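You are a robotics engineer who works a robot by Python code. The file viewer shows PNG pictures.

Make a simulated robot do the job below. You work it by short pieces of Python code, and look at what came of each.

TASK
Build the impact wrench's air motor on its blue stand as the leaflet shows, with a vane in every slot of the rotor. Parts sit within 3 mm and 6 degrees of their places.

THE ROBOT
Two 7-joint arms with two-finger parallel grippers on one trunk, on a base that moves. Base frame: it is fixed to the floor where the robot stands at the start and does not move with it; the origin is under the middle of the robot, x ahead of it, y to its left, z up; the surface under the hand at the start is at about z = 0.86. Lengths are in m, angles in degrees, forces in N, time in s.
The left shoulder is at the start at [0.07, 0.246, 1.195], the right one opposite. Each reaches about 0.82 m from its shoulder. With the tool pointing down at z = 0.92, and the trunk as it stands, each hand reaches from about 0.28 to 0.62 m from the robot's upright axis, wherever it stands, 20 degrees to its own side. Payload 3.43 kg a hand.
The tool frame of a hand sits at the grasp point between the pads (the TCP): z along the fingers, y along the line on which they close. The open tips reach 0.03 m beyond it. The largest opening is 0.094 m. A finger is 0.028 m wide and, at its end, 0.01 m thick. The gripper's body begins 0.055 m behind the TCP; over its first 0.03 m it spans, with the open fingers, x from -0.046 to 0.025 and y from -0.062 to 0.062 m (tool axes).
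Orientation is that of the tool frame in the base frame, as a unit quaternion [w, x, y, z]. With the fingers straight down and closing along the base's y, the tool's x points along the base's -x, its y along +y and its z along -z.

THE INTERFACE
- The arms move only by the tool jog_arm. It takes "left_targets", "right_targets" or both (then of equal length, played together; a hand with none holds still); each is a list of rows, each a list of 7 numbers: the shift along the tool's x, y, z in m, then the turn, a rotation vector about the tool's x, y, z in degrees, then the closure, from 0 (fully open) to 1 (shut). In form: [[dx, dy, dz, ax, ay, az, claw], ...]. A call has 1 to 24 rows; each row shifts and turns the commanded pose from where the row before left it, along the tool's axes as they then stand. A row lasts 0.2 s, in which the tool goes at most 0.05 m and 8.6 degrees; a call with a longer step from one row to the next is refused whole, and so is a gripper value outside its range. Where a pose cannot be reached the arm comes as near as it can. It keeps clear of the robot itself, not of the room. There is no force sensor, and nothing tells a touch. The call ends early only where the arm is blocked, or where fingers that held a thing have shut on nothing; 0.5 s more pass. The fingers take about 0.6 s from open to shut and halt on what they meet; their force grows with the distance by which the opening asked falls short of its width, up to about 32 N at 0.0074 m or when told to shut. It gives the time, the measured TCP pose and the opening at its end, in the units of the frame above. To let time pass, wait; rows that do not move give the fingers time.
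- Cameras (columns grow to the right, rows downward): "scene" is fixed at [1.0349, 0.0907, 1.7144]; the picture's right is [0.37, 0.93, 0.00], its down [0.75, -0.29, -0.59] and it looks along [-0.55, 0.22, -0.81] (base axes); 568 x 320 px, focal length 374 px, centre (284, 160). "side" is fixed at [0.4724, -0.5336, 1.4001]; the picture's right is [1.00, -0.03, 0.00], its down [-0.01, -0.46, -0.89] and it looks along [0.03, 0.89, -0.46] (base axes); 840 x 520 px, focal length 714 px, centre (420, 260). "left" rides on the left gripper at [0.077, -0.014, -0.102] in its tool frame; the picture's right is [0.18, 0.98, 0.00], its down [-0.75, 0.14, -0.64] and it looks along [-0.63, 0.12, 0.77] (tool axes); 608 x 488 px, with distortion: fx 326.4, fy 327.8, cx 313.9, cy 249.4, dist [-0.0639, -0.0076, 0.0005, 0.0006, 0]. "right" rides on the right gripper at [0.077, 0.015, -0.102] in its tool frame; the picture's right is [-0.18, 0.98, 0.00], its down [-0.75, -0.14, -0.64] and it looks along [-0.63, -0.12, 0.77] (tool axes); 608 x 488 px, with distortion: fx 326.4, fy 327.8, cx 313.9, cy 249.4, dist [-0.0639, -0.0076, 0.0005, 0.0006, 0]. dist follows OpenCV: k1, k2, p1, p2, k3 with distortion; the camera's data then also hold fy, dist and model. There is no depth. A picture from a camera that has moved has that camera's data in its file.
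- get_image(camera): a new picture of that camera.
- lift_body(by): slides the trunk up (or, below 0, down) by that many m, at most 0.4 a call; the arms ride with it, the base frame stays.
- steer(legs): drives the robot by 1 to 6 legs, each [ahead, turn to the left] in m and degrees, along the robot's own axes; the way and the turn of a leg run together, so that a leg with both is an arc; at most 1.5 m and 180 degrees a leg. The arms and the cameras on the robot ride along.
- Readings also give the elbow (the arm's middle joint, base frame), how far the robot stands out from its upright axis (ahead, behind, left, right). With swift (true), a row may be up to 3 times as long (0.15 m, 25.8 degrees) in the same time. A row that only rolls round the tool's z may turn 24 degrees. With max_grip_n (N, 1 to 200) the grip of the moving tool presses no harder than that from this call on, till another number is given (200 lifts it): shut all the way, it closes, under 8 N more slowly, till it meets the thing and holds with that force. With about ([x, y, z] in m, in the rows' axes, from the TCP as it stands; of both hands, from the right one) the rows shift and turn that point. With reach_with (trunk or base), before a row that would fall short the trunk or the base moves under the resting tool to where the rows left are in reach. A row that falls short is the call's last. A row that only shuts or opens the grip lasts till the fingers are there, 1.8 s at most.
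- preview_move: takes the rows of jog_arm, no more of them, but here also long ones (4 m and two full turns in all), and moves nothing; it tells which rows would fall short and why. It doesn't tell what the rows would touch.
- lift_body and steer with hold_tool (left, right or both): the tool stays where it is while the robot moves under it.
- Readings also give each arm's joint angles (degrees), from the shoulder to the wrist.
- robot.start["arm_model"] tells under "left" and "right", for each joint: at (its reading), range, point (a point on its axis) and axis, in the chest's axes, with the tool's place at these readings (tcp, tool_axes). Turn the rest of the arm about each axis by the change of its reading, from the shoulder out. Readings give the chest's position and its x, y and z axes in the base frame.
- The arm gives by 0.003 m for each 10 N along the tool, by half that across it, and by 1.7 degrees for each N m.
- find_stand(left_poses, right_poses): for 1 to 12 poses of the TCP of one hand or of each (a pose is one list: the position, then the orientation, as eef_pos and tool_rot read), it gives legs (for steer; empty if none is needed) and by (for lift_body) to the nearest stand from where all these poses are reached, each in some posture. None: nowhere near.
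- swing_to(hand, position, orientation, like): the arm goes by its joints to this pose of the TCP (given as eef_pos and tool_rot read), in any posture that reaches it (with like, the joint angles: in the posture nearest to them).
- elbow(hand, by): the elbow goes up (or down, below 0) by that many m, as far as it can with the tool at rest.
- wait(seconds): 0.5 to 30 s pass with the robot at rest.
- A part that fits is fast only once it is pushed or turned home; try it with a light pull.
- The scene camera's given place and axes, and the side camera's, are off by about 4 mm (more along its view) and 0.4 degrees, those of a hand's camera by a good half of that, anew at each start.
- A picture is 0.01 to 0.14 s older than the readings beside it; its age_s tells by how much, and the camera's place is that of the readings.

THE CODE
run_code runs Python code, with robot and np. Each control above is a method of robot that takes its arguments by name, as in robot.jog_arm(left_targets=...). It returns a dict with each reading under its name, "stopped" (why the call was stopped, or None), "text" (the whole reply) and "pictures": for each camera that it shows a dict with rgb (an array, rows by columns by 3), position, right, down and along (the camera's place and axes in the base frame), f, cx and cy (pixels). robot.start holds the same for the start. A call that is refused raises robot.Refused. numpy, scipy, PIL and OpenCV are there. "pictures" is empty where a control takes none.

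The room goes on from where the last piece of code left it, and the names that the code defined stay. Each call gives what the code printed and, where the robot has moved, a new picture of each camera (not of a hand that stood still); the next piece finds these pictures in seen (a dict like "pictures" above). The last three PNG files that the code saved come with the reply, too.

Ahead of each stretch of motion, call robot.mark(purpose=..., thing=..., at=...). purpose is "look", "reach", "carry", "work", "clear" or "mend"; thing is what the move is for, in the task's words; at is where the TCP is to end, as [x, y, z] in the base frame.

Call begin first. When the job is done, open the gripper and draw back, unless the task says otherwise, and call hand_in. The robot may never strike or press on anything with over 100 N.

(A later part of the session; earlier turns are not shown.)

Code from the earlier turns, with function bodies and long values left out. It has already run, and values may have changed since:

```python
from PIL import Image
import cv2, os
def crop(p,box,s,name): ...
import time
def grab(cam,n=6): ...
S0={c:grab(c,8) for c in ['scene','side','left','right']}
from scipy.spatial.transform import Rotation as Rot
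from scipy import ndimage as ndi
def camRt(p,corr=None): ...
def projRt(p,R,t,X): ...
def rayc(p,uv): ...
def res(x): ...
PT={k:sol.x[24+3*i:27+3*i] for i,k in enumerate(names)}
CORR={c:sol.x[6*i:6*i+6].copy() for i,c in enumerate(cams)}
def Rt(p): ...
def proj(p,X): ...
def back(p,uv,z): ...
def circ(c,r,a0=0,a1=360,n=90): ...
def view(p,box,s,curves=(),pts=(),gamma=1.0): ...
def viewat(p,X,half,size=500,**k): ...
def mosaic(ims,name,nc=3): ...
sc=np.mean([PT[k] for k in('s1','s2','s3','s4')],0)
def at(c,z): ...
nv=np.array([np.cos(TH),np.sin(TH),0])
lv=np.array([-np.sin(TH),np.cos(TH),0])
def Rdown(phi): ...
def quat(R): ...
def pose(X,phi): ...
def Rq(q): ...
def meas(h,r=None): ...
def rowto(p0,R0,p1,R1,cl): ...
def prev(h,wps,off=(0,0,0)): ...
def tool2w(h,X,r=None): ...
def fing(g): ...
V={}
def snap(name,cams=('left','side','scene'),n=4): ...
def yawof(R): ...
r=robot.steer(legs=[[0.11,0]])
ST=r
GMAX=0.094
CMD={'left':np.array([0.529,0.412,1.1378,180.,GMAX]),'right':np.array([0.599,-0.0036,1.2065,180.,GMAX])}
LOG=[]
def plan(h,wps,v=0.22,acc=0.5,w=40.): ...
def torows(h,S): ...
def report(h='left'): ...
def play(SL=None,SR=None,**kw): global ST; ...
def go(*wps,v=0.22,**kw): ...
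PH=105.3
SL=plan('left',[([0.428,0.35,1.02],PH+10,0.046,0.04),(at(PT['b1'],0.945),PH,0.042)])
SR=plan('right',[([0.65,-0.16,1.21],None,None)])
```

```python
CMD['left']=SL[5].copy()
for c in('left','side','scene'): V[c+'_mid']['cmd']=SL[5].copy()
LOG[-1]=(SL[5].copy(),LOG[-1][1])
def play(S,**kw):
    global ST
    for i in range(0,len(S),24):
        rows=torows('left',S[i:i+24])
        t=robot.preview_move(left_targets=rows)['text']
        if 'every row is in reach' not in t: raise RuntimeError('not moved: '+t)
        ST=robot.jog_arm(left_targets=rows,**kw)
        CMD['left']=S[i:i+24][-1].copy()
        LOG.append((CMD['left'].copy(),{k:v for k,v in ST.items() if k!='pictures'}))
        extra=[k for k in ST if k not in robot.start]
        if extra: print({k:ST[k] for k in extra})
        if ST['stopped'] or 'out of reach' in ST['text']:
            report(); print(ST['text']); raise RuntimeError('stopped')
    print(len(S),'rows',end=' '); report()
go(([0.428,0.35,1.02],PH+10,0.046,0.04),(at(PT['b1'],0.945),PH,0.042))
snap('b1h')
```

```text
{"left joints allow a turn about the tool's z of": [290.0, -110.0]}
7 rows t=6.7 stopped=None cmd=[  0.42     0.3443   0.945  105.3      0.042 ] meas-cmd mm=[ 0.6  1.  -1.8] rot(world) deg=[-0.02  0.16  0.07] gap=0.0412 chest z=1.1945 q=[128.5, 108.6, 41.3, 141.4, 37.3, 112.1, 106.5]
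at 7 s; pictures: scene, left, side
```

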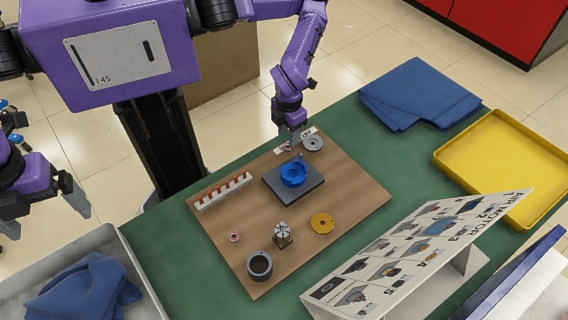

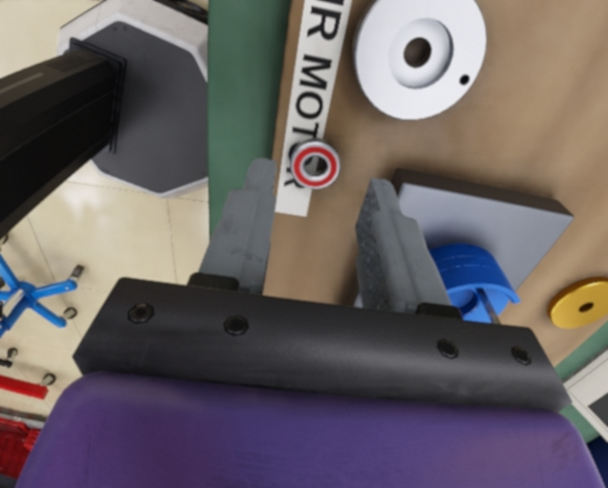

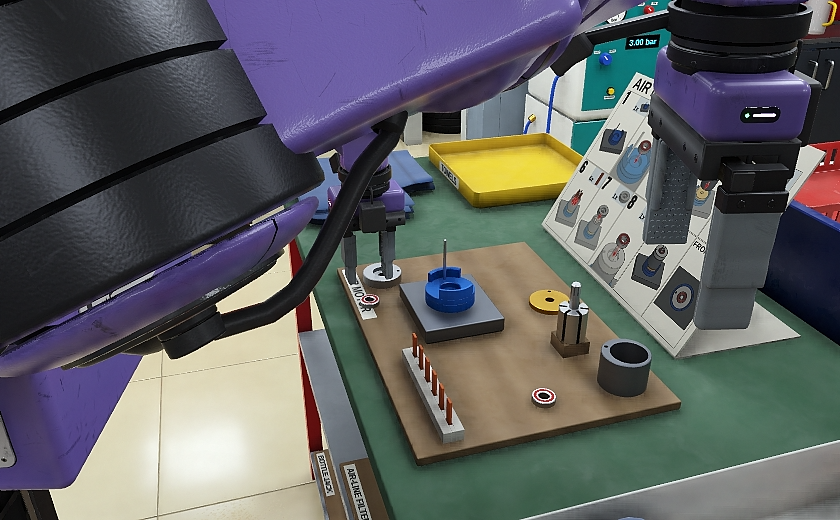

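```python
# nominal hand-eye from the pictures' data
NOM={}
for h in('left','right'):
    Rs=[];ts=[]
    for k,p in V.items():
        if p['cam']==h:
            R,t=camRt(p); tp,tR=p['tool']; Rs.append(tR.T@R); ts.append(tR.T@(t-tp))
    NOM[h]=(Rot.from_matrix(np.array(Rs)).mean().as_matrix(),np.mean(ts,0)); print(h,NOM[h][1],np.std(ts,0))
PM={}; PRI={}
def par(n,v,s=None,mu=None):
    PM[n]=float(v); PRI[n]=(float(v if mu is None else mu),s or 20.)
def rv(w): return cv2.Rodrigues(np.radians(np.array(w,float)))[0]
def six(P,n): return np.array([P[n+'.'+k] for k in('x','y','z')])/1000,rv([P[n+'.'+k] for k in('a','b','c')])
def addsix(n,st,sr,v=np.zeros(6)):
    for i,k in enumerate('xyzabc'): par(n+'.'+k,v[i],st if i<3 else sr,0)
for c in CORR: addsix('cam_'+c,*( (3.5,0.3) if c in('side','scene') else (2.0,0.2)),v=np.r_[CORR[c][:3]*1000,np.degrees(CORR[c][3:])])
def reg(k):
    p=V[k]; p['name']=k; p['R0'],p['t0']=camRt(p)
    if p['cam'] in NOM:
        Rn,tn=NOM[p['cam']]; R=p['R0']@Rn.T; p['tR']=R; p['tp']=p['t0']-R@tn
        addsix('v_'+k,0.7,0.1)
def toolP(P,p):
    dt,dR=six(P,'v_'+p['name']); return p['tp']+dt,dR@p['tR']
def heP(P,h):
    Rn,tn=NOM[h]; dt,dR=six(P,'cam_'+h); return Rn@dR,tn+Rn@dt
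def RtP(P,p):
    if p['cam'] in NOM:
        tp,tR=toolP(P,p); Rh,th=heP(P,p['cam']); return tR@Rh,tp+tR@th
    dt,dR=six(P,'cam_'+p['cam']); return p['R0']@dR,p['t0']+p['R0']@dt
def Rt(p): return p['Rt'] if 'Rt' in p else RtP(PM,p)
for k in V: reg(k)
def val(P,e): return P[e] if isinstance(e,str) else (e(P) if callable(e) else e)
CV={}   # curve: (object, func, length mm, kind)
def addcirc(n,obj,x,y,z,r,a0=0,a1=360,kind='edge',yaw=0):
    def f(P,t):
        a=np.radians(val(P,yaw)+a0+(a1-a0)*t); R=val(P,r)
        return np.stack([val(P,x)+R*np.cos(a),val(P,y)+R*np.sin(a),val(P,z)+0*a],-1)/1000
    CV[n]=(obj,f,kind)
def addrect(n,obj,x,y,z,yaw,hn,hl):
    for i,(a,b) in enumerate([((1,-1),(1,1)),((1,1),(-1,1)),((-1,1),(-1,-1)),((-1,-1),(1,-1))]):
        def f(P,t,a=a,b=b):
            t=0.04+0.92*t; th=np.radians(val(P,yaw)); u=(a[0]+(b[0]-a[0])*t)*val(P,hn); w=(a[1]+(b[1]-a[1])*t)*val(P,hl)
            return np.stack([val(P,x)+u*np.cos(th)-w*np.sin(th),val(P,y)+u*np.sin(th)+w*np.cos(th),val(P,z)+0*t],-1)/1000
        CV[f'{n}{i}']=(obj,f,'edge')
def pars(n,**k):
    for a,b in k.items(): par(n+'.'+a,b)
bcn=np.mean([PT[k] for k in 'ABCD'],0)*1000
pars('bd',x=bcn[0],y=bcn[1],z=871,th=15.3,hn=159.3,hl=219.6); addrect('bd','bd','bd.x','bd.y','bd.z','bd.th','bd.hn','bd.hl')
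lab=back(V['left0'],np.array([(830,175),(1433,112),(1436,203),(851,261)])/4+[0,10],0.872)*1000; print(lab@nv,lab@lv)
pars('lb',x=lab[:,0].mean(),y=lab[:,1].mean(),z=872,hn=np.ptp(lab@nv)/2-.3,hl=np.ptp(lab@lv)/2-.3); addrect('lb','bd','lb.x','lb.y','lb.z','bd.th','lb.hn','lb.hl')
pars('sb',x=sc[0]*1000,y=sc[1]*1000,z=892,th=15.3,hn=54.6,hl=64); addrect('sb','sb','sb.x','sb.y','sb.z','sb.th','sb.hn','sb.hl')
kc=(PT['k2']+PT['k3'])*500
pars('rk',x=kc[0],y=kc[1],z=884.5,th=15.3,hn=12,hl=82.4); addrect('rk','rk','rk.x','rk.y','rk.z','rk.th','rk.hn','rk.hl')
pars('st',x=sc[0]*1000,y=sc[1]*1000,z=914,zw=926,r=34,rp=14.8)
addcirc('st_p','st','st.x','st.y','st.z','st.rp')
for i,a in enumerate((0,180)):
    addcirc(f'st_f{i}','st','st.x','st.y','st.z','st.r',a-38,a+38,yaw='sb.th')
    addcirc(f'st_w{i}','stw','st.x','st.y','st.zw','st.r',a+90-40,a+90+40,yaw='sb.th')
pars('pin',x=525.6,y=337.1,z=975,r=1.6); addcirc('pin_t','pin','pin.x','pin.y','pin.z','pin.r',kind='bright')
par('b.rr',10.2); par('b.z',880)
for b in('b1','b2'):
    pars(b,x=PT[b][0]*1000,y=PT[b][1]*1000); addcirc(b+'_r',b,b+'.x',b+'.y','b.z','b.rr',kind='red')
pars('br',x=675.2,y=333.8,z=880,r=29,ri=6.5,hx=679,hy=357.7,rh=2.2)
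addcirc('br_o','br','br.x','br.y','br.z','br.r'); addcirc('br_i','br','br.x','br.y','br.z','br.ri',kind='dark'); addcirc('br_h','br','br.hx','br.hy','br.z','br.rh',kind='dark')
pars('gr',x=436.3,y=414.9,z=886,r=29,ri=6.3,zi=878,rp=14.5,hx=460.4,hy=416.1,rh=2.2)
addcirc('gr_o','gr','gr.x','gr.y','gr.z','gr.r',kind='bright'); addcirc('gr_h','gr','gr.hx','gr.hy','gr.z','gr.rh',kind='dark')
pars('cy',x=728.5,y=151.7,z=916,r=28.7,ri=21.5,ix=730.5,iy=150.5,hx=707,hy=163.7,rh=2.2)
addcirc('cy_o','cy','cy.x','cy.y','cy.z','cy.r'); addcirc('cy_i','cy','cy.ix','cy.iy','cy.z','cy.ri',kind='dark'); addcirc('cy_h','cy','cy.hx','cy.hy','cy.z','cy.rh',kind='dark')
pars('ro',x=680.4,y=224.9,z=933,r=18,zt=966.5,rs=5.7)
addcirc('ro_o','ro','ro.x','ro.y','ro.z','ro.r',kind='bright'); addcirc('ro_t','ros','ro.x','ro.y','ro.zt','ro.rs',kind='bright')
def boxpts(x,y,z0,z1,th,hn,hl):
    th=np.radians(th); return np.array([[x+a*hn*np.cos(th)-b*hl*np.sin(th),y+a*hn*np.sin(th)+b*hl*np.cos(th),z] for a in(-1,1) for b in(-1,1) for z in(z0,z1)])/1000
def cylpts(x,y,z0,z1,r,a0=0,a1=360): return np.vstack([circ([x,y,z],r,a0,a1,24) for z in(z0,z1)])/1000
def solids():
    P=PM; S=[('sb',boxpts(P['sb.x'],P['sb.y'],872,P['sb.z'],P['sb.th'],P['sb.hn'],P['sb.hl'])),('rk',boxpts(P['rk.x'],P['rk.y'],872,P['rk.z'],P['rk.th'],P['rk.hn'],P['rk.hl'])),
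     ('st',cylpts(P['st.x'],P['st.y'],892,P['st.z'],34)),('pin',cylpts(P['pin.x'],P['pin.y'],914,P['pin.z'],1.6))]
    for a in list(range(60,150,15))+list(range(240,330,15)): S.append(('stw',np.vstack([cylpts(P['st.x'],P['st.y'],914,P['st.zw'],r,a,a+15) for r in(30,34)])))
    for o,r in(('b1',14),('b2',14),('br',29),('gr',29),('cy',29),('ro',18)): S.append((o,cylpts(P[o+'.x'],P[o+'.y'],872,P.get(o+'.z',880),r)))
    S+=[('ros',cylpts(P['ro.x'],P['ro.y'],933,P['ro.zt'],6)),('blk',boxpts(P['ro.x'],P['ro.y'],872,890,15.3,18,18))]
    for i in range(6):
        c=(PT['v1']+(PT['v6']-PT['v1'])*i/5)*1000; S.append((f'v{i+1}',boxpts(c[0],c[1],884,915,15.3,1.5,5.5)))
    return S+EXTRA()
EXTRA=lambda:[]
ACTIVE={'bd','sb','rk','st','stw','pin','b1','b2','br','gr','cy','ro','ros','blk'}|{f'v{i}' for i in range(1,7)}
for p in V.values(): p['act']=set(ACTIVE)
def hullmask(m,uv,grow):
    if not np.all(np.isfinite(uv)) or np.abs(uv).max()>5000: return
    H=cv2.convexHull(np.round(uv-0.5).astype(np.int32)); cv2.fillConvexPoly(m,H,1)
    if grow: cv2.polylines(m,[H],True,1,2*grow+1)
def infov(p,X):
    R,t=Rt(p); Y=(X-t)@R; return (Y[:,2]>0.02)&(np.hypot(Y[:,0],Y[:,1])<1.55*Y[:,2])
def gripmask(p):
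    m=np.zeros(p['rgb'].shape[:2],np.uint8); g=p.get('gap',0.094)
    parts=[]
    for s in(-1,1):
        parts.append(np.array([[x,s*(g/2+y),z] for x in(-.015,.015) for y in(0,.012) for z in(.03,0)]))
        parts.append(np.array([[x,s*(g/2+y),z] for x in(-.016,.016) for y in(0,.021) for z in(.008,-.06)]))
        parts.append(np.array([[x,s*(g/2+y),z] for x in(-.018,.018) for y in(0,.025) for z in(-.036,-.07)]))
    parts+=p.get('held',[])
    if p['cam'] in NOM:
        R,t=heP(PM,p['cam'])
        for X in parts: hullmask(m,projRt(p,R,t,X),4)
        poly={'left':[(115,272),(535,320),(608,440),(608,488),(0,488),(40,400)],'right':[(85,318),(538,264),(608,380),(608,488),(0,488)]}[p['cam']]
        cv2.fillPoly(m,[np.array(poly,np.int32)],1)
    return m
OBS={}
def measure(k,win=2.5,only=None):
    p=V[k]; H,W=p['rgb'].shape[:2]; gm=gripmask(p); img=p['f32']
    sm=[]
    for o,X in solids():
        if o in p['act'] and infov(p,X).sum()>2:
            m=np.zeros((H,W),np.uint8); hullmask(m,proj(p,X[infov(p,X)]),2 if p['cam'] in NOM else 1); sm.append((o,X[:,2].max(),m))
    for n,(obj,f,kind) in CV.items():
        if only is not None and n not in only: continue
        OBS.pop((k,n),None)
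        if obj not in p['act'] or n in p.get('skip',()): continue
        t=np.linspace(0,1,200); X=f(PM,t); ok=infov(p,X)
        if ok.sum()<5: continue
        uv=proj(p,X); ds=np.linalg.norm(np.diff(uv,axis=0),axis=1)*(ok[1:]&ok[:-1])+1e-9; L=np.r_[0,np.cumsum(ds)]
        N=int(np.clip(L[-1]/2.5,10,70)); t=np.interp((np.arange(N)+.5)/N*L[-1],L,t)
        X=f(PM,t); uv=proj(p,X); d3=f(PM,t+1e-4)-X; tg=proj(p,X+d3)-uv; tg/=np.linalg.norm(tg,axis=1)[:,None]
        nr=np.stack([-tg[:,1],tg[:,0]],-1)   # outward for ccw curves seen from above
        ok=(uv[:,0]>5)&(uv[:,0]<W-5)&(uv[:,1]>5)&(uv[:,1]<H-5); iu=np.clip(uv[:,0].astype(int),0,W-1); iv=np.clip(uv[:,1].astype(int),0,H-1)
        ok&=gm[iv,iu]==0
        for o,zt,m in sm:
            if o!=obj and zt>X[:,2].max()+0.002: ok&=m[iv,iu]==0
        if ok.sum()<6: continue
        t,uv,nr,tg=t[ok],uv[ok],nr[ok],tg[ok]
        d,good=findedge(img,uv,nr,kind,win,0.0 if L[-1]<40 else 0.8)
        if good.sum()>=6: OBS[(k,n)]=(t[good],(uv+nr*d[:,None])[good],nr[good],min(1,L[-1]/N/2.0))
def findedge(img,uv,nr,kind,win,tw=0.8,thr=4):
    tg=np.stack([nr[:,1],-nr[:,0]],-1); s=np.arange(-win-3,win+3.01,0.25); pr=0
    for w in(-tw,0,tw):
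        q=uv[:,None]+nr[:,None]*s[None,:,None]+tg[:,None]*w-0.5
        pr=pr+np.stack([ndi.map_coordinates(img[...,c],[q[...,1],q[...,0]],order=1,mode='nearest') for c in range(3)],-1)/3
    if kind=='red': sc_=-ndi.gaussian_filter1d(pr[...,0]-pr[...,1],8,axis=1,order=2,mode='nearest')*32
    elif kind=='dline': sc_=ndi.gaussian_filter1d(pr.mean(-1),8,axis=1,order=2,mode='nearest')*32
    else:
        g=ndi.gaussian_filter1d(pr,2.4,axis=1,order=1,mode='nearest')*4
        sc_={'edge':np.linalg.norm(g,axis=-1)/1.732,'dark':g.mean(-1),'bright':-g.mean(-1)}[kind]
    inn=np.abs(s)<=win; j=np.argmax(np.where(inn,sc_*np.exp(-0.5*(s/(1.5*win))**2),-1e9),1); i=np.arange(len(j))
    for _ in range(3): j=np.clip(j+(sc_[i,j+1]>sc_[i,j]).astype(int)-(sc_[i,j-1]>sc_[i,j]).astype(int),1,len(s)-2)
    a,b,c=sc_[i,j-1],sc_[i,j],sc_[i,j+1]
    d=s[j]+0.25*0.5*(a-c)/np.minimum(a-2*b+c,-1e-9)
    return d,(b>=a)&(b>=c)&(b>thr)&(np.abs(d)<win)
class Rec(dict):
    def __init__(s,P): s.P=P; s.used=set()
    def __getitem__(s,k): s.used.add(k); return s.P[k]
FACT={}   # extra residual functions
def rawres(P,k,n):
    t,uv,nr,w=OBS[(k,n)]; p=V[k]; R,tt=RtP(P,p); return ((projRt(p,R,tt,CV[n][1](P,t))-uv)*nr).sum(1)
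def solve(views=None,free=None,it=4,sig=0.25,sigb=0.3):
    global COV,IDX
    names=[n for n in PM if free is None or free(n)]; IDX={n:i for i,n in enumerate(names)}
    for _ in range(it):
        A=np.diag([1/PRI[n][1]**2 for n in names]); b=np.array([(PRI[n][0]-PM[n])/PRI[n][1]**2 for n in names])
        G=[((lambda P,k=k,n=n:rawres(P,k,n)),OBS[(k,n)][3]) for (k,n) in OBS if views is None or k in views]+[(f,None) for f in FACT.values()]
        for f,w in G:
            rec=Rec(PM); r=f(rec); u=[n for n in rec.used if n in IDX]
            if not u: continue
            J=np.zeros((len(r),len(u)))
            for i,n in enumerate(u):
                PM[n]+=1e-3; J[:,i]=(f(PM)-r)/1e-3; PM[n]-=1e-3
            if w is not None:
                md=np.median(r); e=r-md; sg2=sig**2+np.median(np.abs(e))**2*4
                ww=w/(sg2*(1+(e/0.6)**2))*min(1,25/len(r)); sb2=sigb**2+md**2
                Wm=np.diag(ww)-np.outer(ww,ww)/(1/sb2+ww.sum())
            else: Wm=np.eye(len(r))
            ii=[IDX[n] for n in u]; A[np.ix_(ii,ii)]+=J.T@Wm@J; b[ii]-=J.T@Wm@r
        dx=np.linalg.solve(A,b)
        for n in names: PM[n]+=dx[IDX[n]]
    COV=np.linalg.inv(A)
def show(*pre):
    for a in pre: print(a,' '.join(f"{n.split('.')[1]}={PM[n]:.2f}"+(f"({np.sqrt(COV[IDX[n],IDX[n]]):.2f})" if n in IDX else '') for n in PM if n.split('.')[0]==a))
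def overlay(k,box=None,s=3):
    p=V[k]; H,W=p['rgb'].shape[:2]; cur=[];pts=[]
    for n,(o,f,kind) in CV.items():
        if (k,n) in OBS:
            X=f(PM,np.linspace(0,1,80)); cur.append(X[infov(p,X)]); pts.append(OBS[(k,n)][1])
    return view(p,box or (0,0,W,H),s,curves=cur,pts=[np.vstack(pts)])
USE=['side0','scene0','left0','right0','left_drv','right_drv','left_mid','right_mid','left_b1h']
t=time.time()
for win in(4,2.5,1.5,1.5):
    for k in USE: measure(k,win if V[k]['cam'] in NOM else min(win,2))
    solve(it=2)
print(time.time()-t)
show(*['cam_'+c for c in CORR],*['v_'+k for k in USE[2:]],'bd','lb','sb','rk','st','pin','b','b1','b2','br','gr','cy','ro')
Image.fromarray(overlay('left_b1h',(200,0,608,340),4)).save('a.png'); Image.fromarray(overlay('left_mid',(60,0,560,320),3)).save('b.png'); Image.fromarray(overlay('side0',(330,220,700,480),4)).save('c.png')
```

```text
left [ 0.0759 -0.0146 -0.1018] [0.0006 0.0005 0.0003]
right [ 0.0766  0.0146 -0.1001] [0.0007 0.0003 0.0006]
[477.3084 477.0579 497.5687 497.7353] [182.6631 333.1949 333.8078 182.8178]
3.207909107208252
cam_side x=-2.59(1.63) y=0.17(1.43) z=-0.03(1.84) a=-0.10(0.04) b=-0.23(0.09) c=0.04(0.05)
cam_scene x=-2.83(1.93) y=0.24(1.75) z=1.49(1.89) a=0.20(0.09) b=0.13(0.11) c=0.15(0.10)
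cam_left x=-2.14(0.65) y=-0.41(0.99) z=-0.91(1.06) a=0.07(0.06) b=0.04(0.08) c=-0.09(0.08)
cam_right x=1.56(1.06) y=2.47(1.17) z=1.99(1.19) a=-0.05(0.10) b=-0.30(0.10) c=-0.14(0.09)
v_left0 x=-0.64(0.48) y=-0.21(0.48) z=-0.16(0.44) a=0.00(0.06) b=0.08(0.07) c=0.09(0.05)
v_right0 x=0.30(0.54) y=0.31(0.53) z=0.06(0.57) a=0.01(0.08) b=-0.01(0.08) c=-0.06(0.06)
v_left_drv x=0.61(0.50) y=0.32(0.48) z=-0.14(0.44) a=0.06(0.06) b=-0.04(0.07) c=-0.01(0.05)
v_right_drv x=-0.05(0.53) y=0.08(0.52) z=0.03(0.57) a=-0.03(0.07) b=0.05(0.08) c=0.03(0.06)
v_left_mid x=0.05(0.40) y=-0.26(0.40) z=0.07(0.38) a=-0.05(0.07) b=0.01(0.06) c=-0.02(0.05)
v_right_mid x=0.17(0.58) y=-0.28(0.61) z=-0.08(0.64) a=-0.07(0.08) b=-0.02(0.08) c=-0.00(0.07)
v_left_b1h x=-0.27(0.59) y=0.16(0.58) z=0.28(0.45) a=-0.01(0.08) b=0.01(0.06) c=-0.02(0.05)
bd x=576.49(0.72) y=283.52(0.70) z=870.77(1.53) th=15.35(0.09) hn=159.63(0.36) hl=219.54(0.45)
lb x=402.07(0.64) y=375.48(0.66) z=871.78(1.55) hn=10.22(0.08) hl=75.41(0.25)
sb x=532.16(0.67) y=312.85(0.66) z=892.33(1.50) th=15.33(0.10) hn=54.25(0.15) hl=64.18(0.17)
rk x=498.74(0.74) y=132.58(0.79) z=885.39(1.56) th=15.35(0.10) hn=12.21(0.14) hl=82.11(0.35)
st x=532.10(0.66) y=312.85(0.65) z=912.43(1.47) zw=927.30(1.46) r=33.80(0.12) rp=15.09(0.18)
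pin x=525.87(0.69) y=335.84(0.68) z=974.53(1.44) r=1.53(0.24)
b rr=9.99(0.11) z=879.81(1.50)
b1 x=420.20(0.62) y=342.24(0.63)
b2 x=628.69(0.83) y=118.88(0.83)
br x=675.54(0.80) y=332.56(0.75) z=879.16(1.51) r=28.37(0.20) ri=5.71(0.17) hx=679.55(0.82) hy=356.32(0.77) rh=2.03(0.25)
gr x=436.73(0.64) y=413.42(0.65) z=884.95(1.51) r=28.56(0.12) ri=6.30(20.00) zi=878.00(20.00) rp=14.50(20.00) hx=460.96(0.64) hy=414.43(0.65) rh=2.00(0.13)
cy x=728.30(0.92) y=150.32(0.88) z=915.60(1.47) r=27.47(0.28) ri=21.46(0.19) ix=731.20(0.92) iy=149.47(0.88) hx=707.86(0.89) hy=162.94(0.85) rh=1.93(0.21)
ro x=681.04(0.83) y=224.10(0.82) z=932.24(1.47) r=17.67(0.43) zt=965.90(1.44) rs=5.18(0.45)
at 7 s; pictures: a.png, b.png, c.png
```

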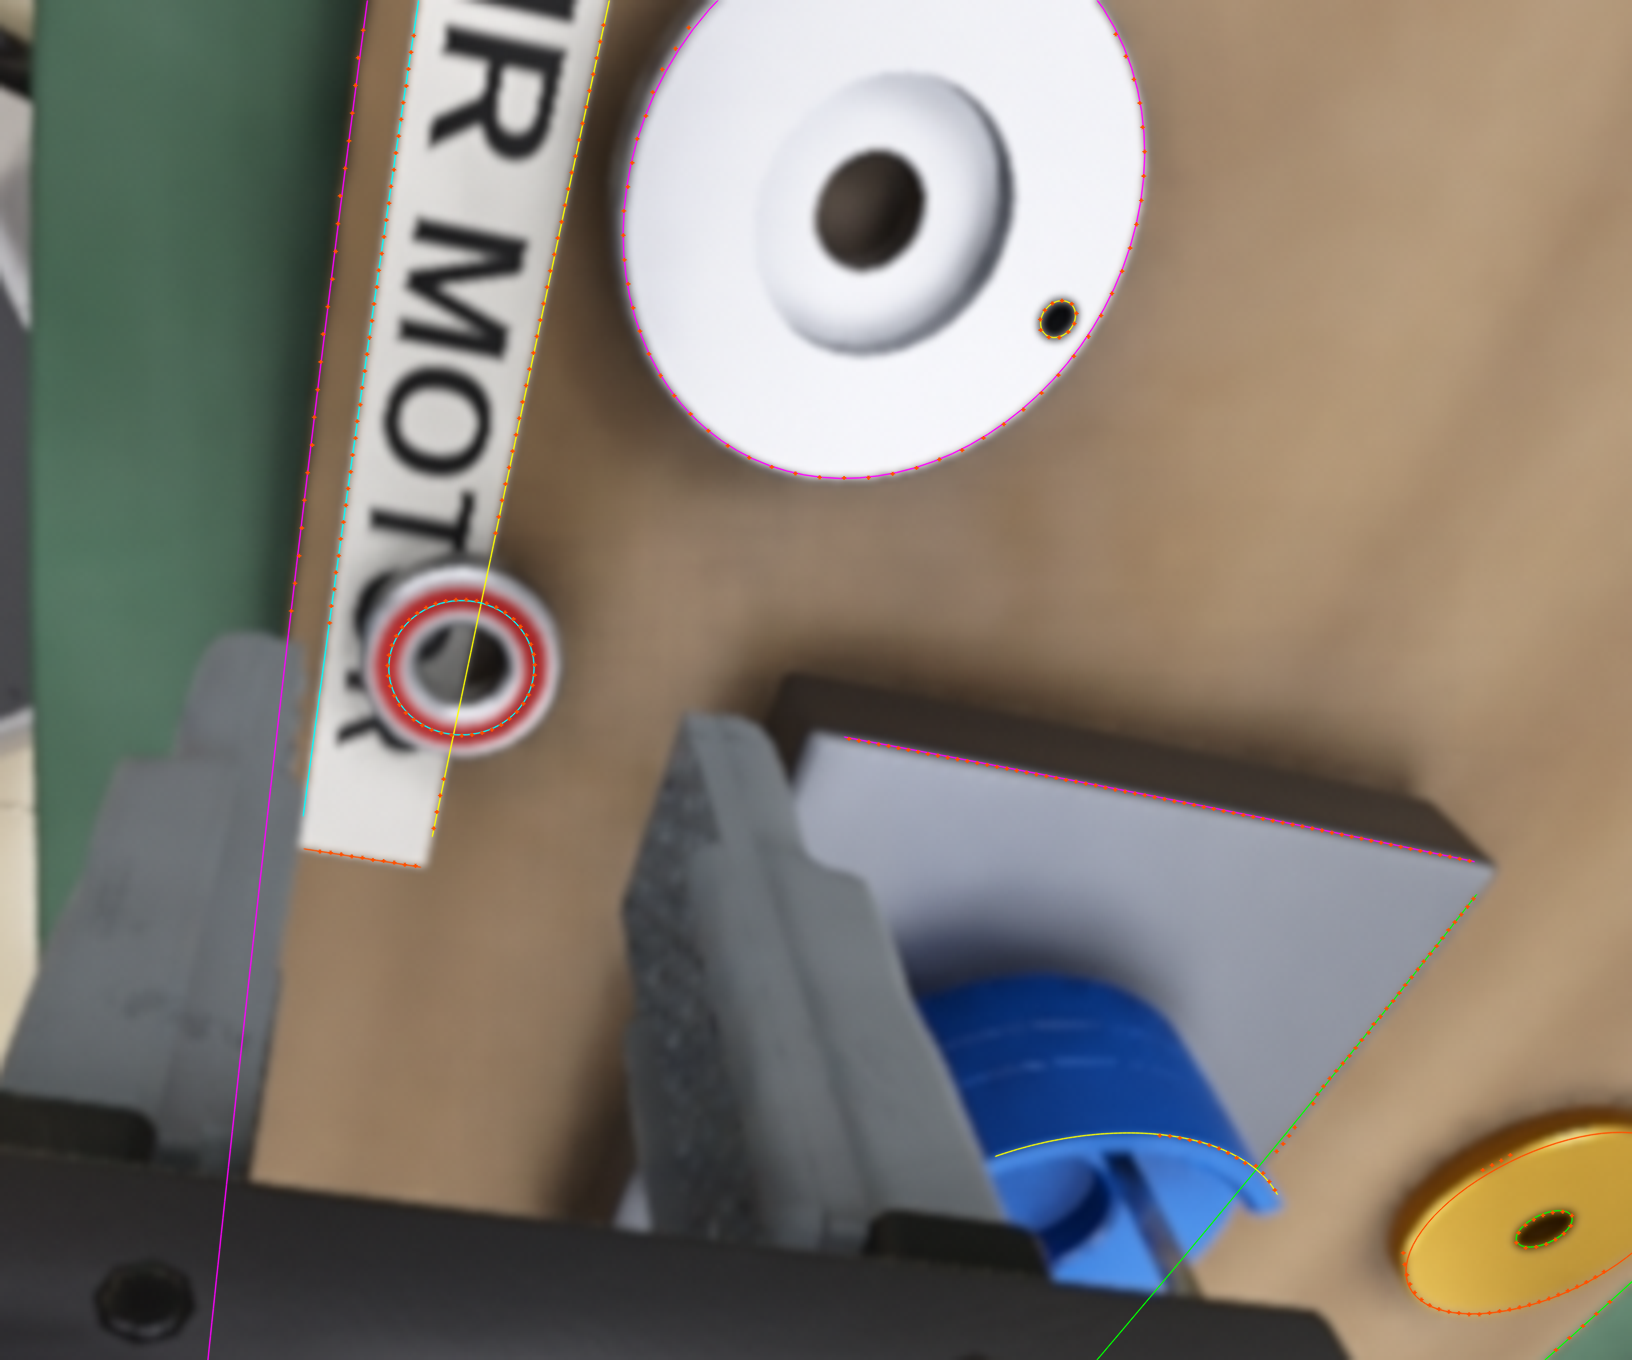

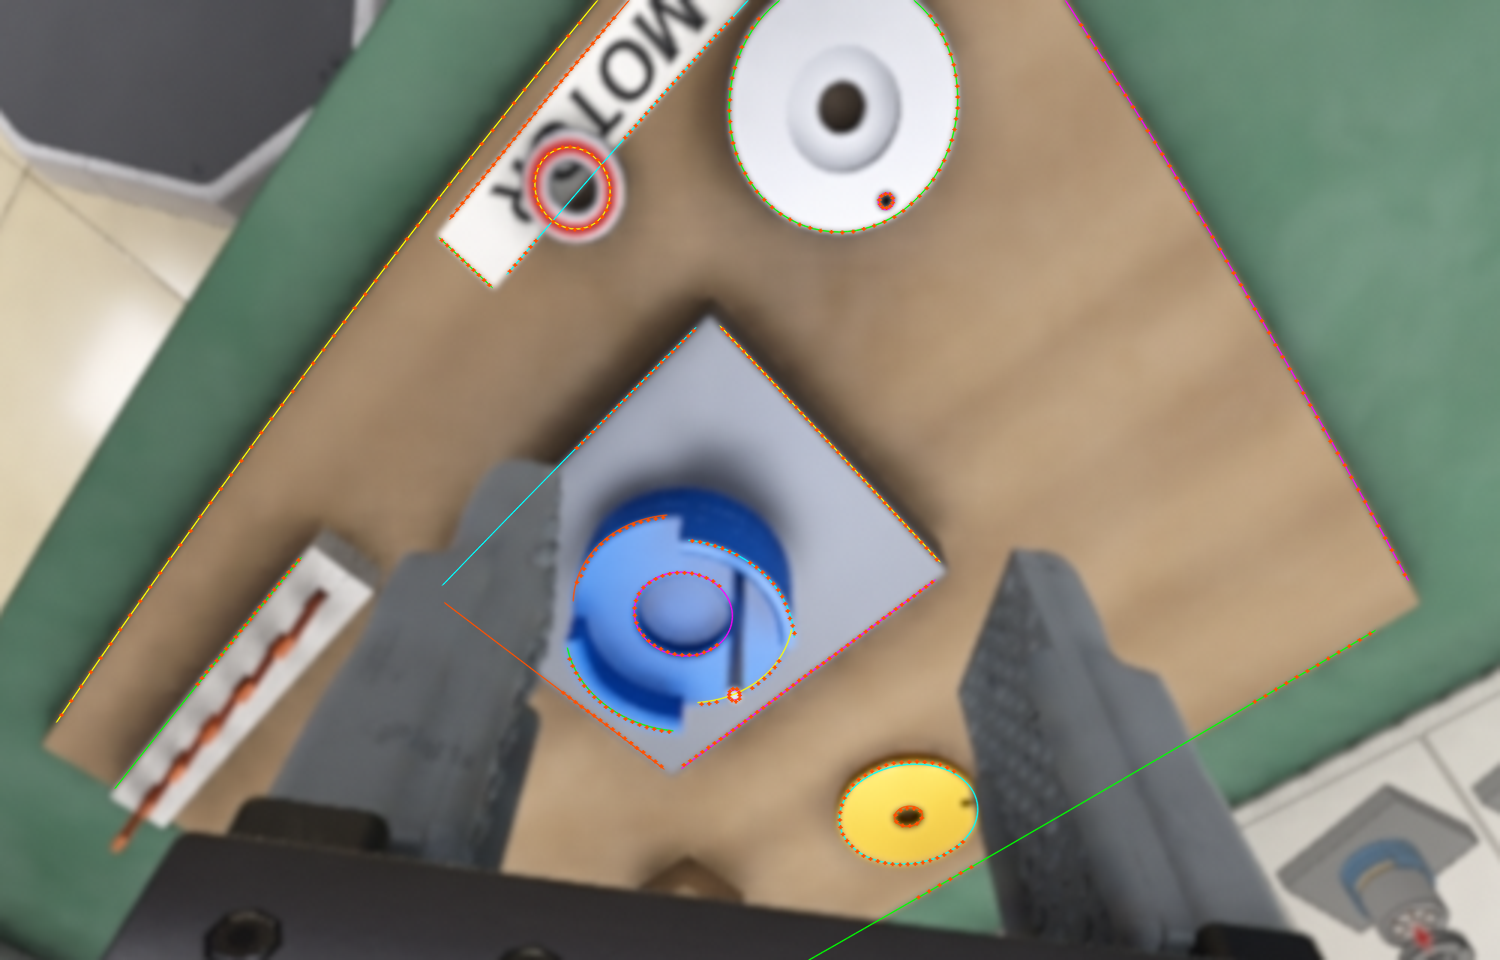

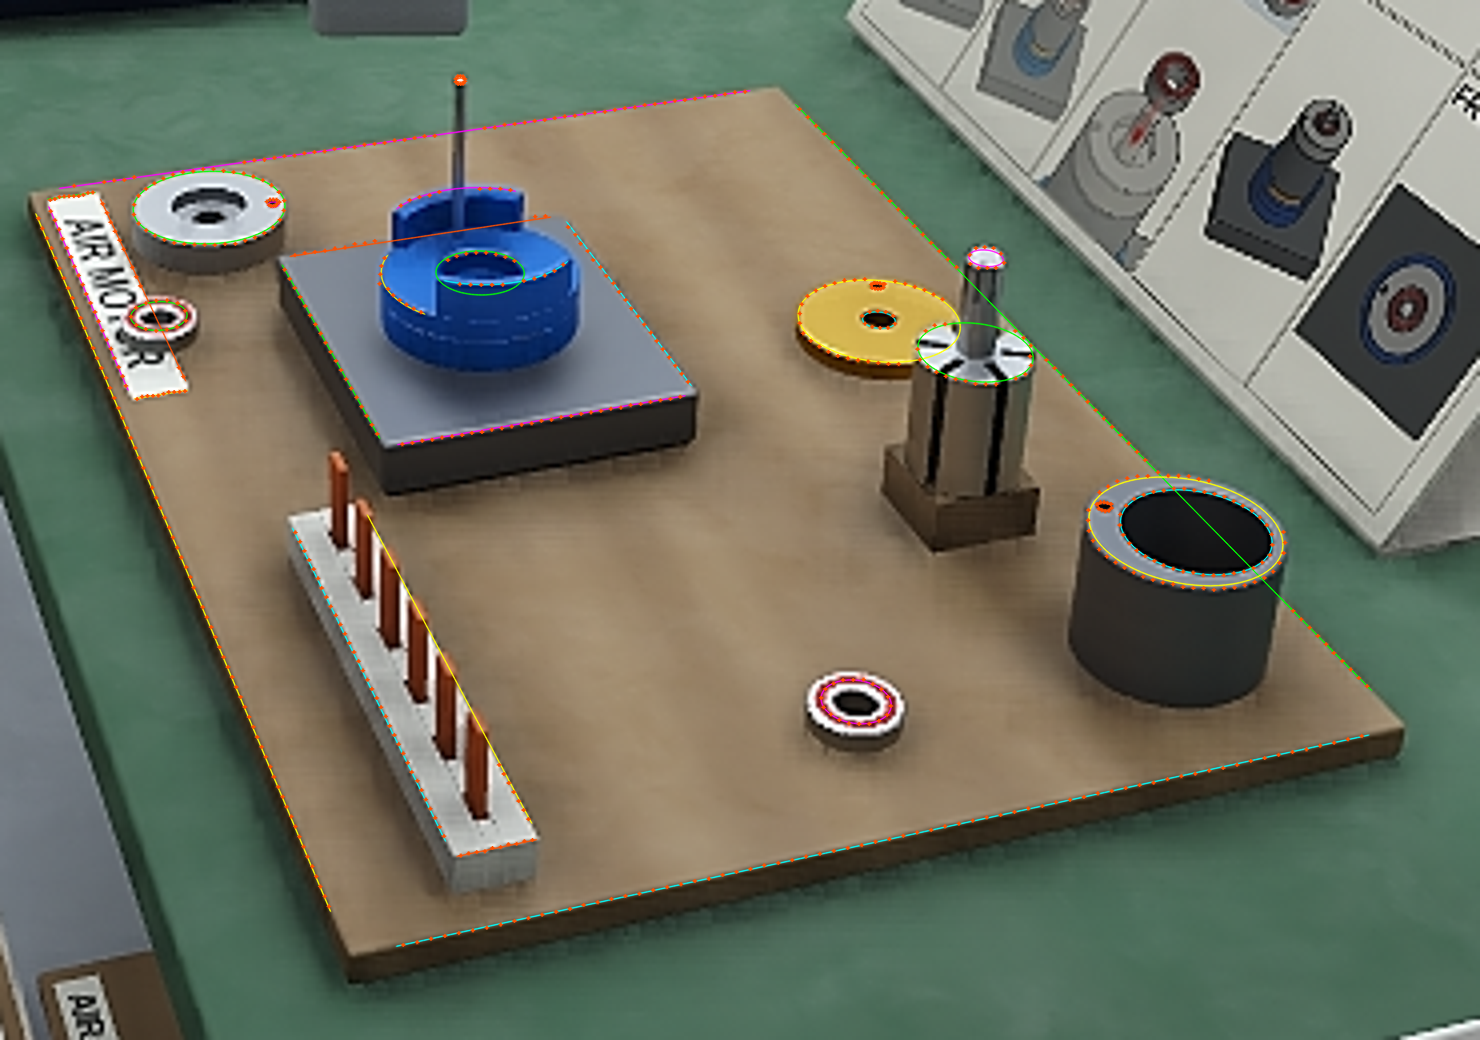

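```python
NOM['left']=(NOM['left'][0],np.array([0.0768,-0.0144,-0.102])); NOM['right']=(NOM['right'][0],np.array([0.0768,0.0146,-0.102]))
for k in V:
    p=V[k]
    if p['cam'] in NOM: p['tp']=p['t0']-p['tR']@NOM[p['cam']][1]
for k in('left0','left_drv','left_mid','left_b1h'):
    p=V[k]; c=p.get('cmd'); 
    print(k,p['tp'],p['tool'][0],c,np.degrees(Rot.from_matrix(p['tR']@Rdown(180 if c is None else c[3]).T).as_rotvec()))
solve()
def toolview(k):
    p=dict(V[k]); p['Rt']=heP(PM,'left'); return p
def fw(k,g): 
    tp,tR=toolP(PM,V[k]); return [tp+f@tR.T for f in fing(g)]
ims=[]
for k,g in(('left_drv',.094),('left_mid',.0655),('left_b1h',.042)):
    for s in(-1,1): ims.append(viewat(toolview(k),[0,s*g/2,0.028],0.022,560,curves=fing(g),gamma=0.7))
mosaic(ims,'a.png',2)
tp,tR=toolP(PM,V['left_b1h'])
mosaic([viewat(V['side_b1h'],tp-[0,0,.03],0.05,800,curves=fw('left_b1h',.042),gamma=0.7),viewat(V['scene_b1h'],tp-[0,0,.03],0.05,800,curves=fw('left_b1h',.042),gamma=0.7)],'b.png')
```

```text
left0 [0.419  0.4124 1.1374] [0.4187 0.4126 1.1378] None [-0.0078 -0.1802 -0.0321]
left_drv [0.5294 0.4113 1.138 ] [0.529  0.4116 1.1378] None [-0.0807 -0.1493 -0.0134]
left_mid [0.4709 0.3752 1.0667] [0.4706 0.3763 1.0672] [  0.4691   0.3752   1.0679 141.5975   0.0655] [-0.1987 -0.2344 -0.0217]
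left_b1h [0.4214 0.3436 0.9432] [0.4206 0.3453 0.9432] [  0.42     0.3443   0.945  105.3      0.042 ] [-0.1262  0.137   0.1137]
at 7 s; pictures: a.png, b.png
```

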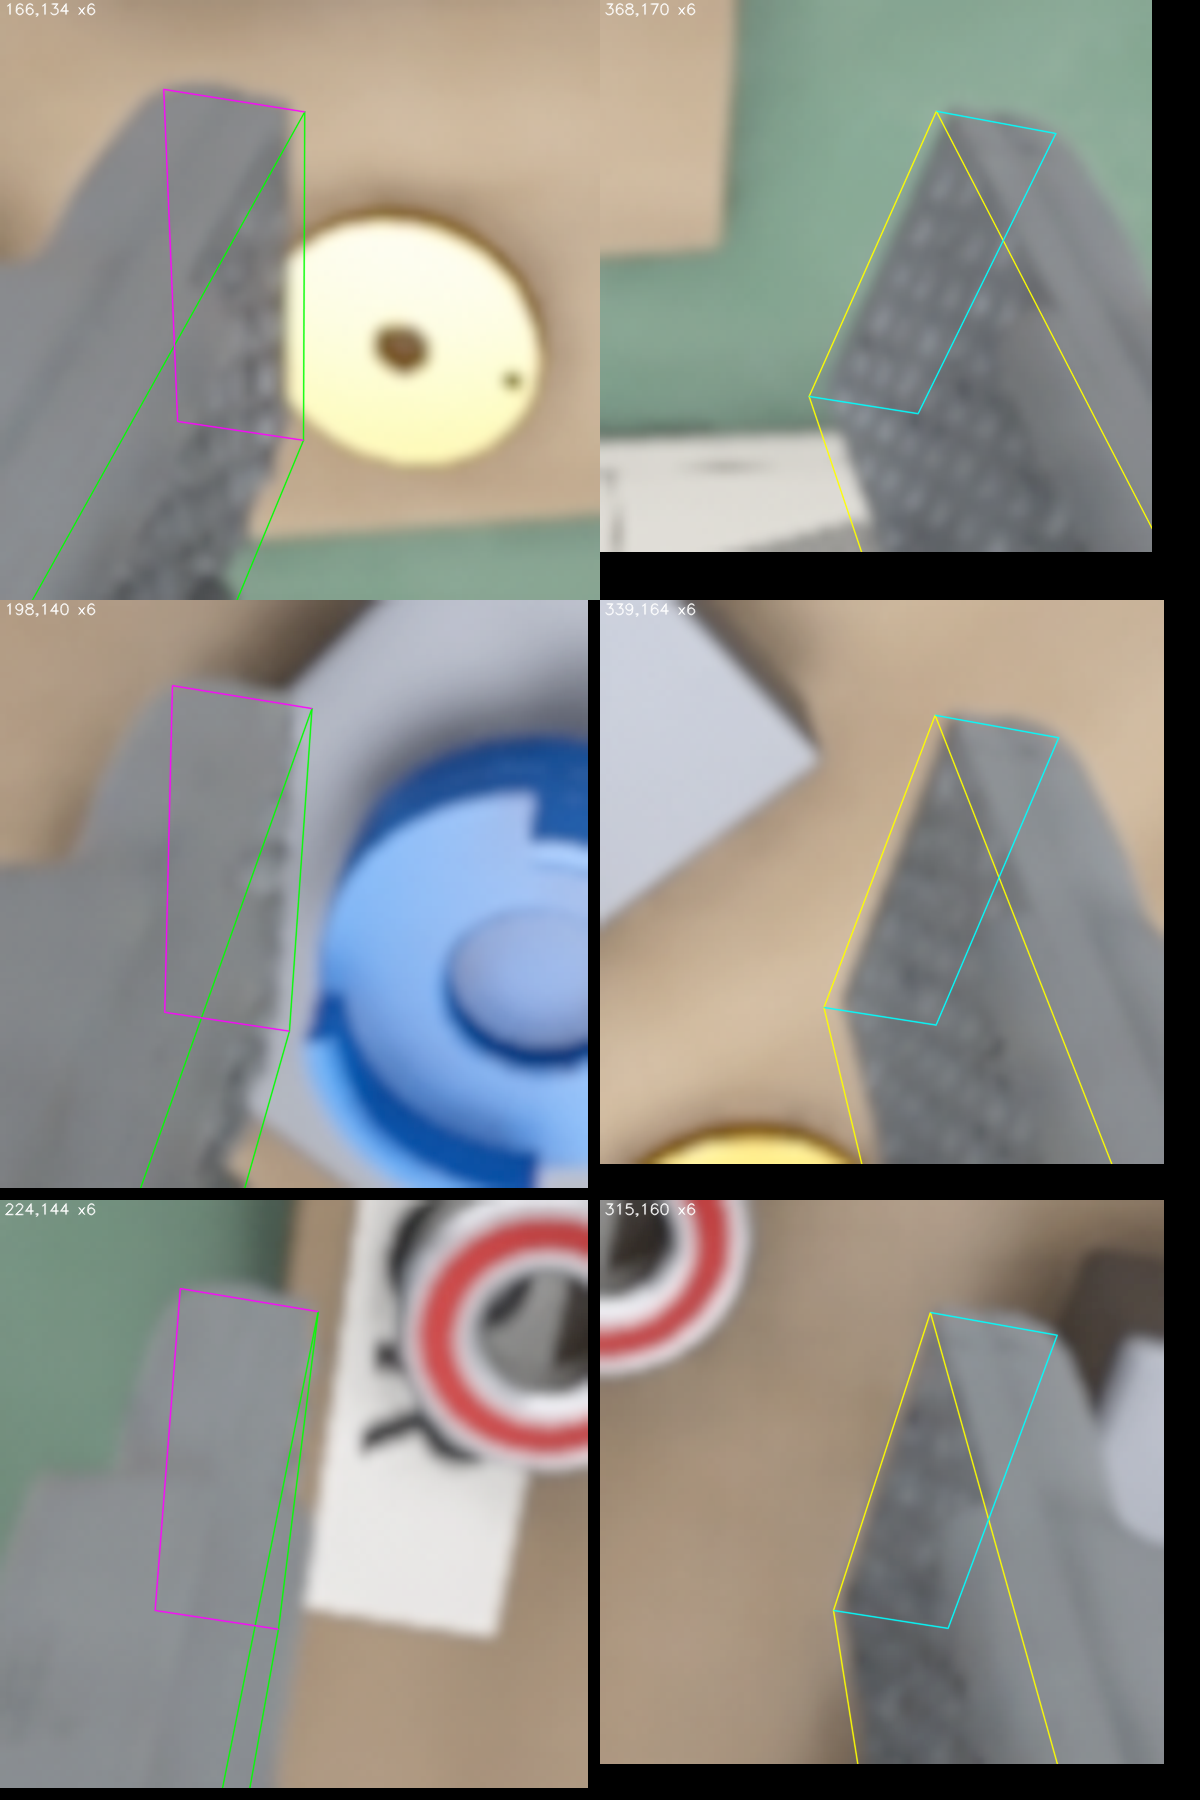

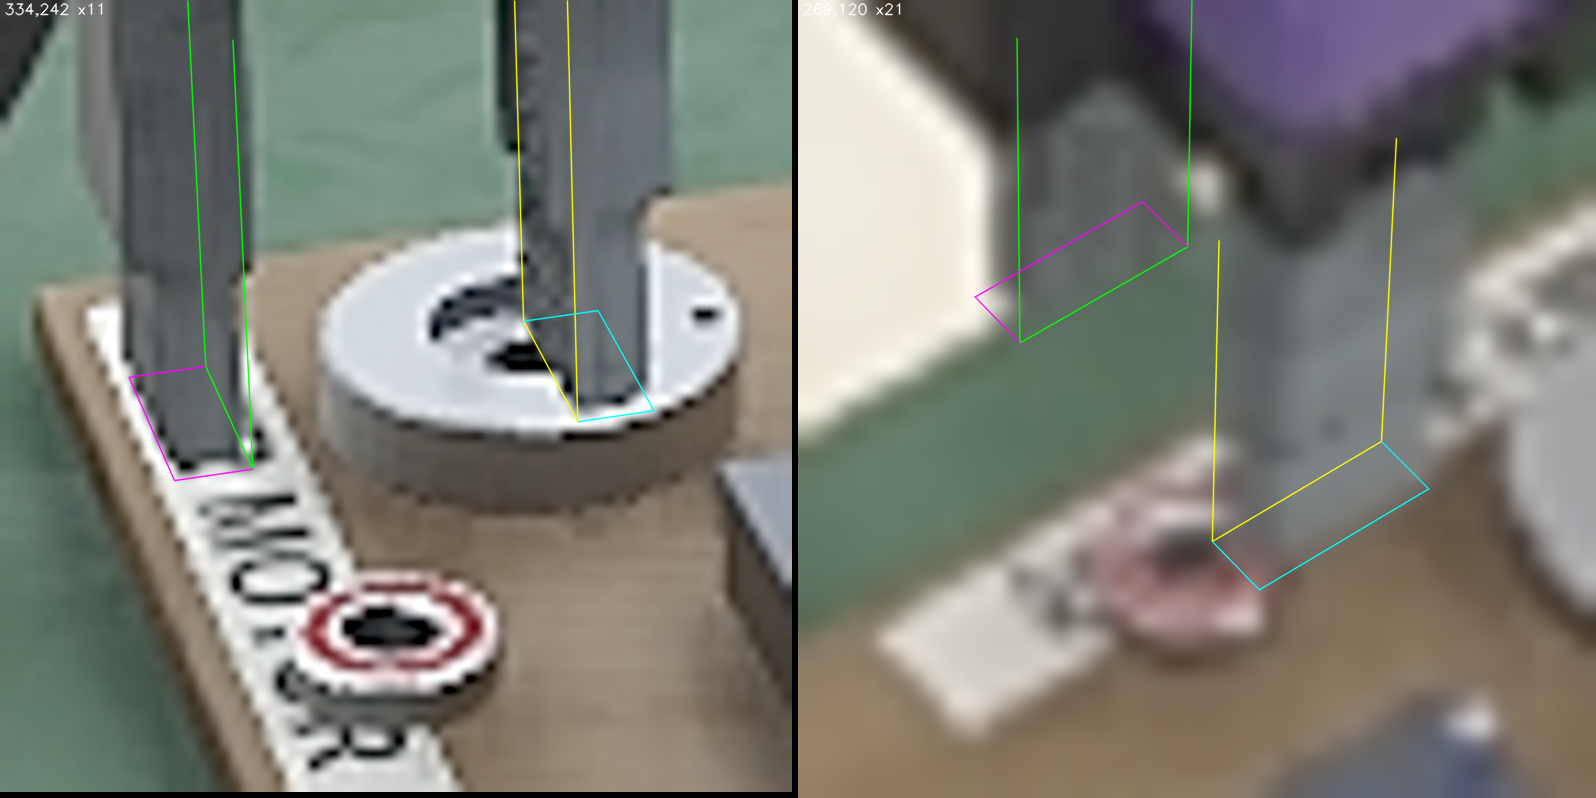

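```python
pars('fin',e=1.3,w=13.7,wv=14.0); PRI['fin.e']=(1.3,1); PRI['fin.w']=(13.7,0.4); PRI['fin.wv']=(14,0.4)
def toolline(lk,a,b):
    def f(P,t):
        tp,tR=toolP(P,V[lk]); A=np.array(a(P)); B=np.array(b(P)); return tp+((A+(B-A)*t[:,None])/1000)@tR.T
    return f
def lineobs(k,n,f,N=10,win=3,kind='edge'):
    p=V[k]; CV[n]=('none',f,kind); t=(np.arange(N)+.5)/N; X=f(PM,t); uv=proj(p,X); tg=proj(p,f(PM,t+1e-3))-uv; tg/=np.linalg.norm(tg,axis=1)[:,None]; nr=np.stack([-tg[:,1],tg[:,0]],-1)
    d,good=findedge(p['f32'],uv,nr,kind,win,0.3)
    if good.sum()>=4: FOBS[(k,n)]=OBS[(k,n)]=(t[good],(uv+nr*d[:,None])[good],nr[good],min(1,np.linalg.norm(uv[0]-uv[-1])/N/2)); return np.round(np.median(d[good]),2)
FOBS={}
_measure=measure
def measure(k,win=2.5,only=None):
    _measure(k,win,only); OBS.update(FOBS)
def addfingers(lk,g,sg,sk=None,near=True):
    gn='g_'+lk+'.g'
    if gn not in PM: par(gn,g,sg)
    o=[]
    for s in(-1,1):
        o.append(lineobs(lk,f'{lk}_in{s}',toolline(lk,lambda P,s=s:(11,s*(P[gn]/2+P['fin.e']),30),lambda P,s=s:(-11 if s>0 or g>80 else 6,s*(P[gn]/2+P['fin.e']),30)),14))
        if near: o.append(lineobs(lk,f'{lk}_ne{s}',toolline(lk,lambda P,s=s:(P['fin.w'],s*(P[gn]/2+2.2),30),lambda P,s=s:(P['fin.w'],s*(P[gn]/2+5),30)),6))
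        if sk: o.append(lineobs(sk,f'{lk}_fa{s}',toolline(lk,lambda P,s=s:(-P['fin.w'],s*(P[gn]/2+3),30),lambda P,s=s:(-P['fin.w'],s*(P[gn]/2+6),30)),5,2.5))
    return o
for it in range(2):
    print(addfingers('left0',94,.1),addfingers('left_drv',94,.1),addfingers('left_mid',66.3,.15),addfingers('left_b1h',41.2,.15,'side_b1h'))
    for lk,sk in(('left0','side0'),('left_drv','side_drv')):
        print([lineobs(sk,f'{lk}_sv{s}',toolline(lk,lambda P,s=s:(s*P['fin.wv'],-54,12),lambda P,s=s:(s*P['fin.wv'],-54,25)),8,3) for s in(-1,1)],
              lineobs(sk,f'{lk}_sb',toolline(lk,lambda P:(-10,-55.5,30),lambda P:(10,-55.5,30)),8,2.5))
    solve()
    for k in USE: measure(k,1.5)
solve()
show('cam_left','cam_side','fin',*['v_'+k for k in USE[2:] if 'left' in k],'bd','lb','st','pin','b','b1')
def where(k):
    p=V[k]; tp,tR=toolP(PM,p); c=p['cmd']
    print(k,'tool',np.round(tp*1000,2),'-cmd',np.round((tp-c[:3])*1000,2),'rot',np.round(np.degrees(Rot.from_matrix(tR@Rdown(c[3]).T).as_rotvec()),2))
    return tp,tR
where('left_mid'); where('left_b1h')
```

```text
[np.float64(-0.46), np.float64(2.73), np.float64(0.88), np.float64(-1.96)] [np.float64(-0.33), np.float64(2.13), np.float64(0.84), np.float64(-1.77)] [np.float64(-1.48), np.float64(2.48), np.float64(1.2), np.float64(-2.01)] [np.float64(-2.39), np.float64(2.34), np.float64(0.82), np.float64(1.27), np.float64(-1.85), np.float64(1.07)]
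[np.float64(1.08), np.float64(1.42)] -0.3
[np.float64(-1.26), np.float64(1.16)] -0.45
[np.float64(0.05), np.float64(0.34), np.float64(-0.11), np.float64(-0.03)] [np.float64(0.14), np.float64(-0.25), np.float64(-0.16), np.float64(0.14)] [np.float64(-0.83), np.float64(0.13), np.float64(0.13), np.float64(-0.01)] [np.float64(-1.97), np.float64(0.09), np.float64(0.67), np.float64(0.18), np.float64(0.21), np.float64(1.23)]
[np.float64(0.34), np.float64(0.43)] -0.02
[np.float64(-1.91), np.float64(0.21)] -0.18
cam_left x=-2.23(0.20) y=0.43(0.34) z=-0.29(0.41) a=0.06(0.06) b=0.07(0.07) c=-0.18(0.06)
cam_side x=-0.58(1.24) y=0.18(0.79) z=0.22(1.78) a=-0.09(0.04) b=-0.30(0.07) c=0.02(0.04)
fin e=0.92(0.15) w=13.69(0.28) wv=14.17(0.25)
v_left0 x=-0.96(0.39) y=-0.69(0.40) z=-0.23(0.41) a=0.01(0.06) b=0.06(0.06) c=0.06(0.05)
v_left_drv x=0.34(0.41) y=0.02(0.41) z=-0.26(0.41) a=0.05(0.06) b=-0.03(0.06) c=-0.04(0.05)
v_left_mid x=-0.08(0.37) y=-0.05(0.38) z=0.13(0.38) a=-0.03(0.07) b=-0.01(0.06) c=-0.04(0.05)
v_left_b1h x=0.22(0.38) y=0.71(0.39) z=0.40(0.44) a=0.01(0.08) b=0.01(0.06) c=-0.04(0.05)
bd x=577.33(0.49) y=283.32(0.46) z=871.11(0.63) th=15.41(0.07) hn=159.52(0.33) hl=219.43(0.40)
lb x=402.92(0.42) y=375.09(0.42) z=872.11(0.66) hn=10.22(0.08) hl=75.35(0.24)
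st x=532.94(0.42) y=312.65(0.40) z=912.71(0.56) zw=927.58(0.55) r=33.78(0.12) rp=15.09(0.18)
pin x=526.66(0.47) y=335.66(0.43) z=974.83(0.55) r=1.51(0.24)
b rr=9.98(0.11) z=880.17(0.59)
b1 x=421.07(0.40) y=341.90(0.38)
left_mid tool [ 470.85  375.15 1066.84] -cmd [ 1.8  -0.05 -1.04] rot [-0.23 -0.24 -0.06]
left_b1h tool [421.57 344.28 943.57] -cmd [ 1.6   0.01 -1.43] rot [-0.11  0.15  0.08]
at 7 s; pictures: none, as the robot has not moved
```

```python
for key in [('left_mid','left_mid_in-1'),('left_b1h','left_b1h_in-1'),('side_drv','left_drv_sv-1')]: FOBS.pop(key,None); OBS.pop(key,None)
solve(); tp,tR=where('left_b1h'); show('cam_left','b1','b','lb')
OFF=tp-V['left_b1h']['cmd'][:3]
def xy(o,z): return np.array([PM[o+'.x']/1000,PM[o+'.y']/1000,z])
def grip(g,**kw):
    s=CMD['left'].copy(); s[4]=g; play(np.array([s]),**kw)
def look(name,cams=('left','side','scene'),full=True):
    snap(name,cams)
    for c in cams: reg(c+'_'+name); V[c+'_'+name]['act']=set(ACTIVE); V[c+'_'+name]['held']=list(HELD)
    k='left_'+name
    for win in(4,2.5,1.5):
        measure(k,win); solve([k],lambda n:n.startswith('v_'+k+'.'),it=2)
    USE.append(k)
    if full: solve(it=2)
    return where(k)
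HELD=[]
T=xy('b1',PM['b.z']/1000-0.0054+0.03)
robot.mark(purpose='reach',thing='first bearing',at=T.tolist())
go((T-OFF,PH,0.038),v=0.08)
grip(0,max_grip_n=12)
ACTIVE.discard('b1'); HELD=[cylpts(0,0,24,33,15)]
look('b1g')
Image.fromarray(overlay('left_b1g',(200,0,608,340),4)).save('a.png')
mosaic([viewat(V['side_b1g'],xy('b1',0.88),0.04,800,curves=fw('left_b1g',ST['left_finger_gap']))],'b.png')
```

```text
left_b1h tool [421.55 344.29 943.54] -cmd [ 1.59  0.03 -1.46] rot [-0.11  0.15  0.08]
cam_left x=-2.21(0.20) y=0.49(0.34) z=-0.35(0.41) a=0.06(0.06) b=0.07(0.07) c=-0.17(0.06)
b1 x=421.08(0.40) y=341.91(0.38)
b rr=9.98(0.11) z=880.19(0.58)
lb x=402.93(0.42) y=375.11(0.42) z=872.12(0.66) hn=10.22(0.08) hl=75.37(0.24)
{"left joints allow a turn about the tool's z of": [290.0, -120.0]}
4 rows t=8.0 stopped=None cmd=[  0.4195   0.3419   0.9062 105.3      0.038 ] meas-cmd mm=[ 2.2 -0.5  3. ] rot(world) deg=[-0.03 -0.41 -0.03] gap=0.038 chest z=1.1949 q=[128.7, 107.4, 33.6, 139.6, 35.8, 104.0, 111.2]
{"left joints allow a turn about the tool's z of": [290.0, -120.0]}
1 rows t=10.6 stopped=None cmd=[  0.4195   0.3419   0.9062 105.3      0.    ] meas-cmd mm=[ 1.3 -1.7  3.7] rot(world) deg=[-0.19 -0.43 -0.19] gap=0.0 chest z=1.1946 q=[128.6, 107.7, 33.8, 139.8, 35.9, 104.0, 110.9]
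left_b1g tool [421.13 340.08 909.78] -cmd [ 1.63 -1.8   3.53] rot [-0.43 -0.48 -0.17]
at 11 s; pictures: scene, left, side, a.png, b.png
```

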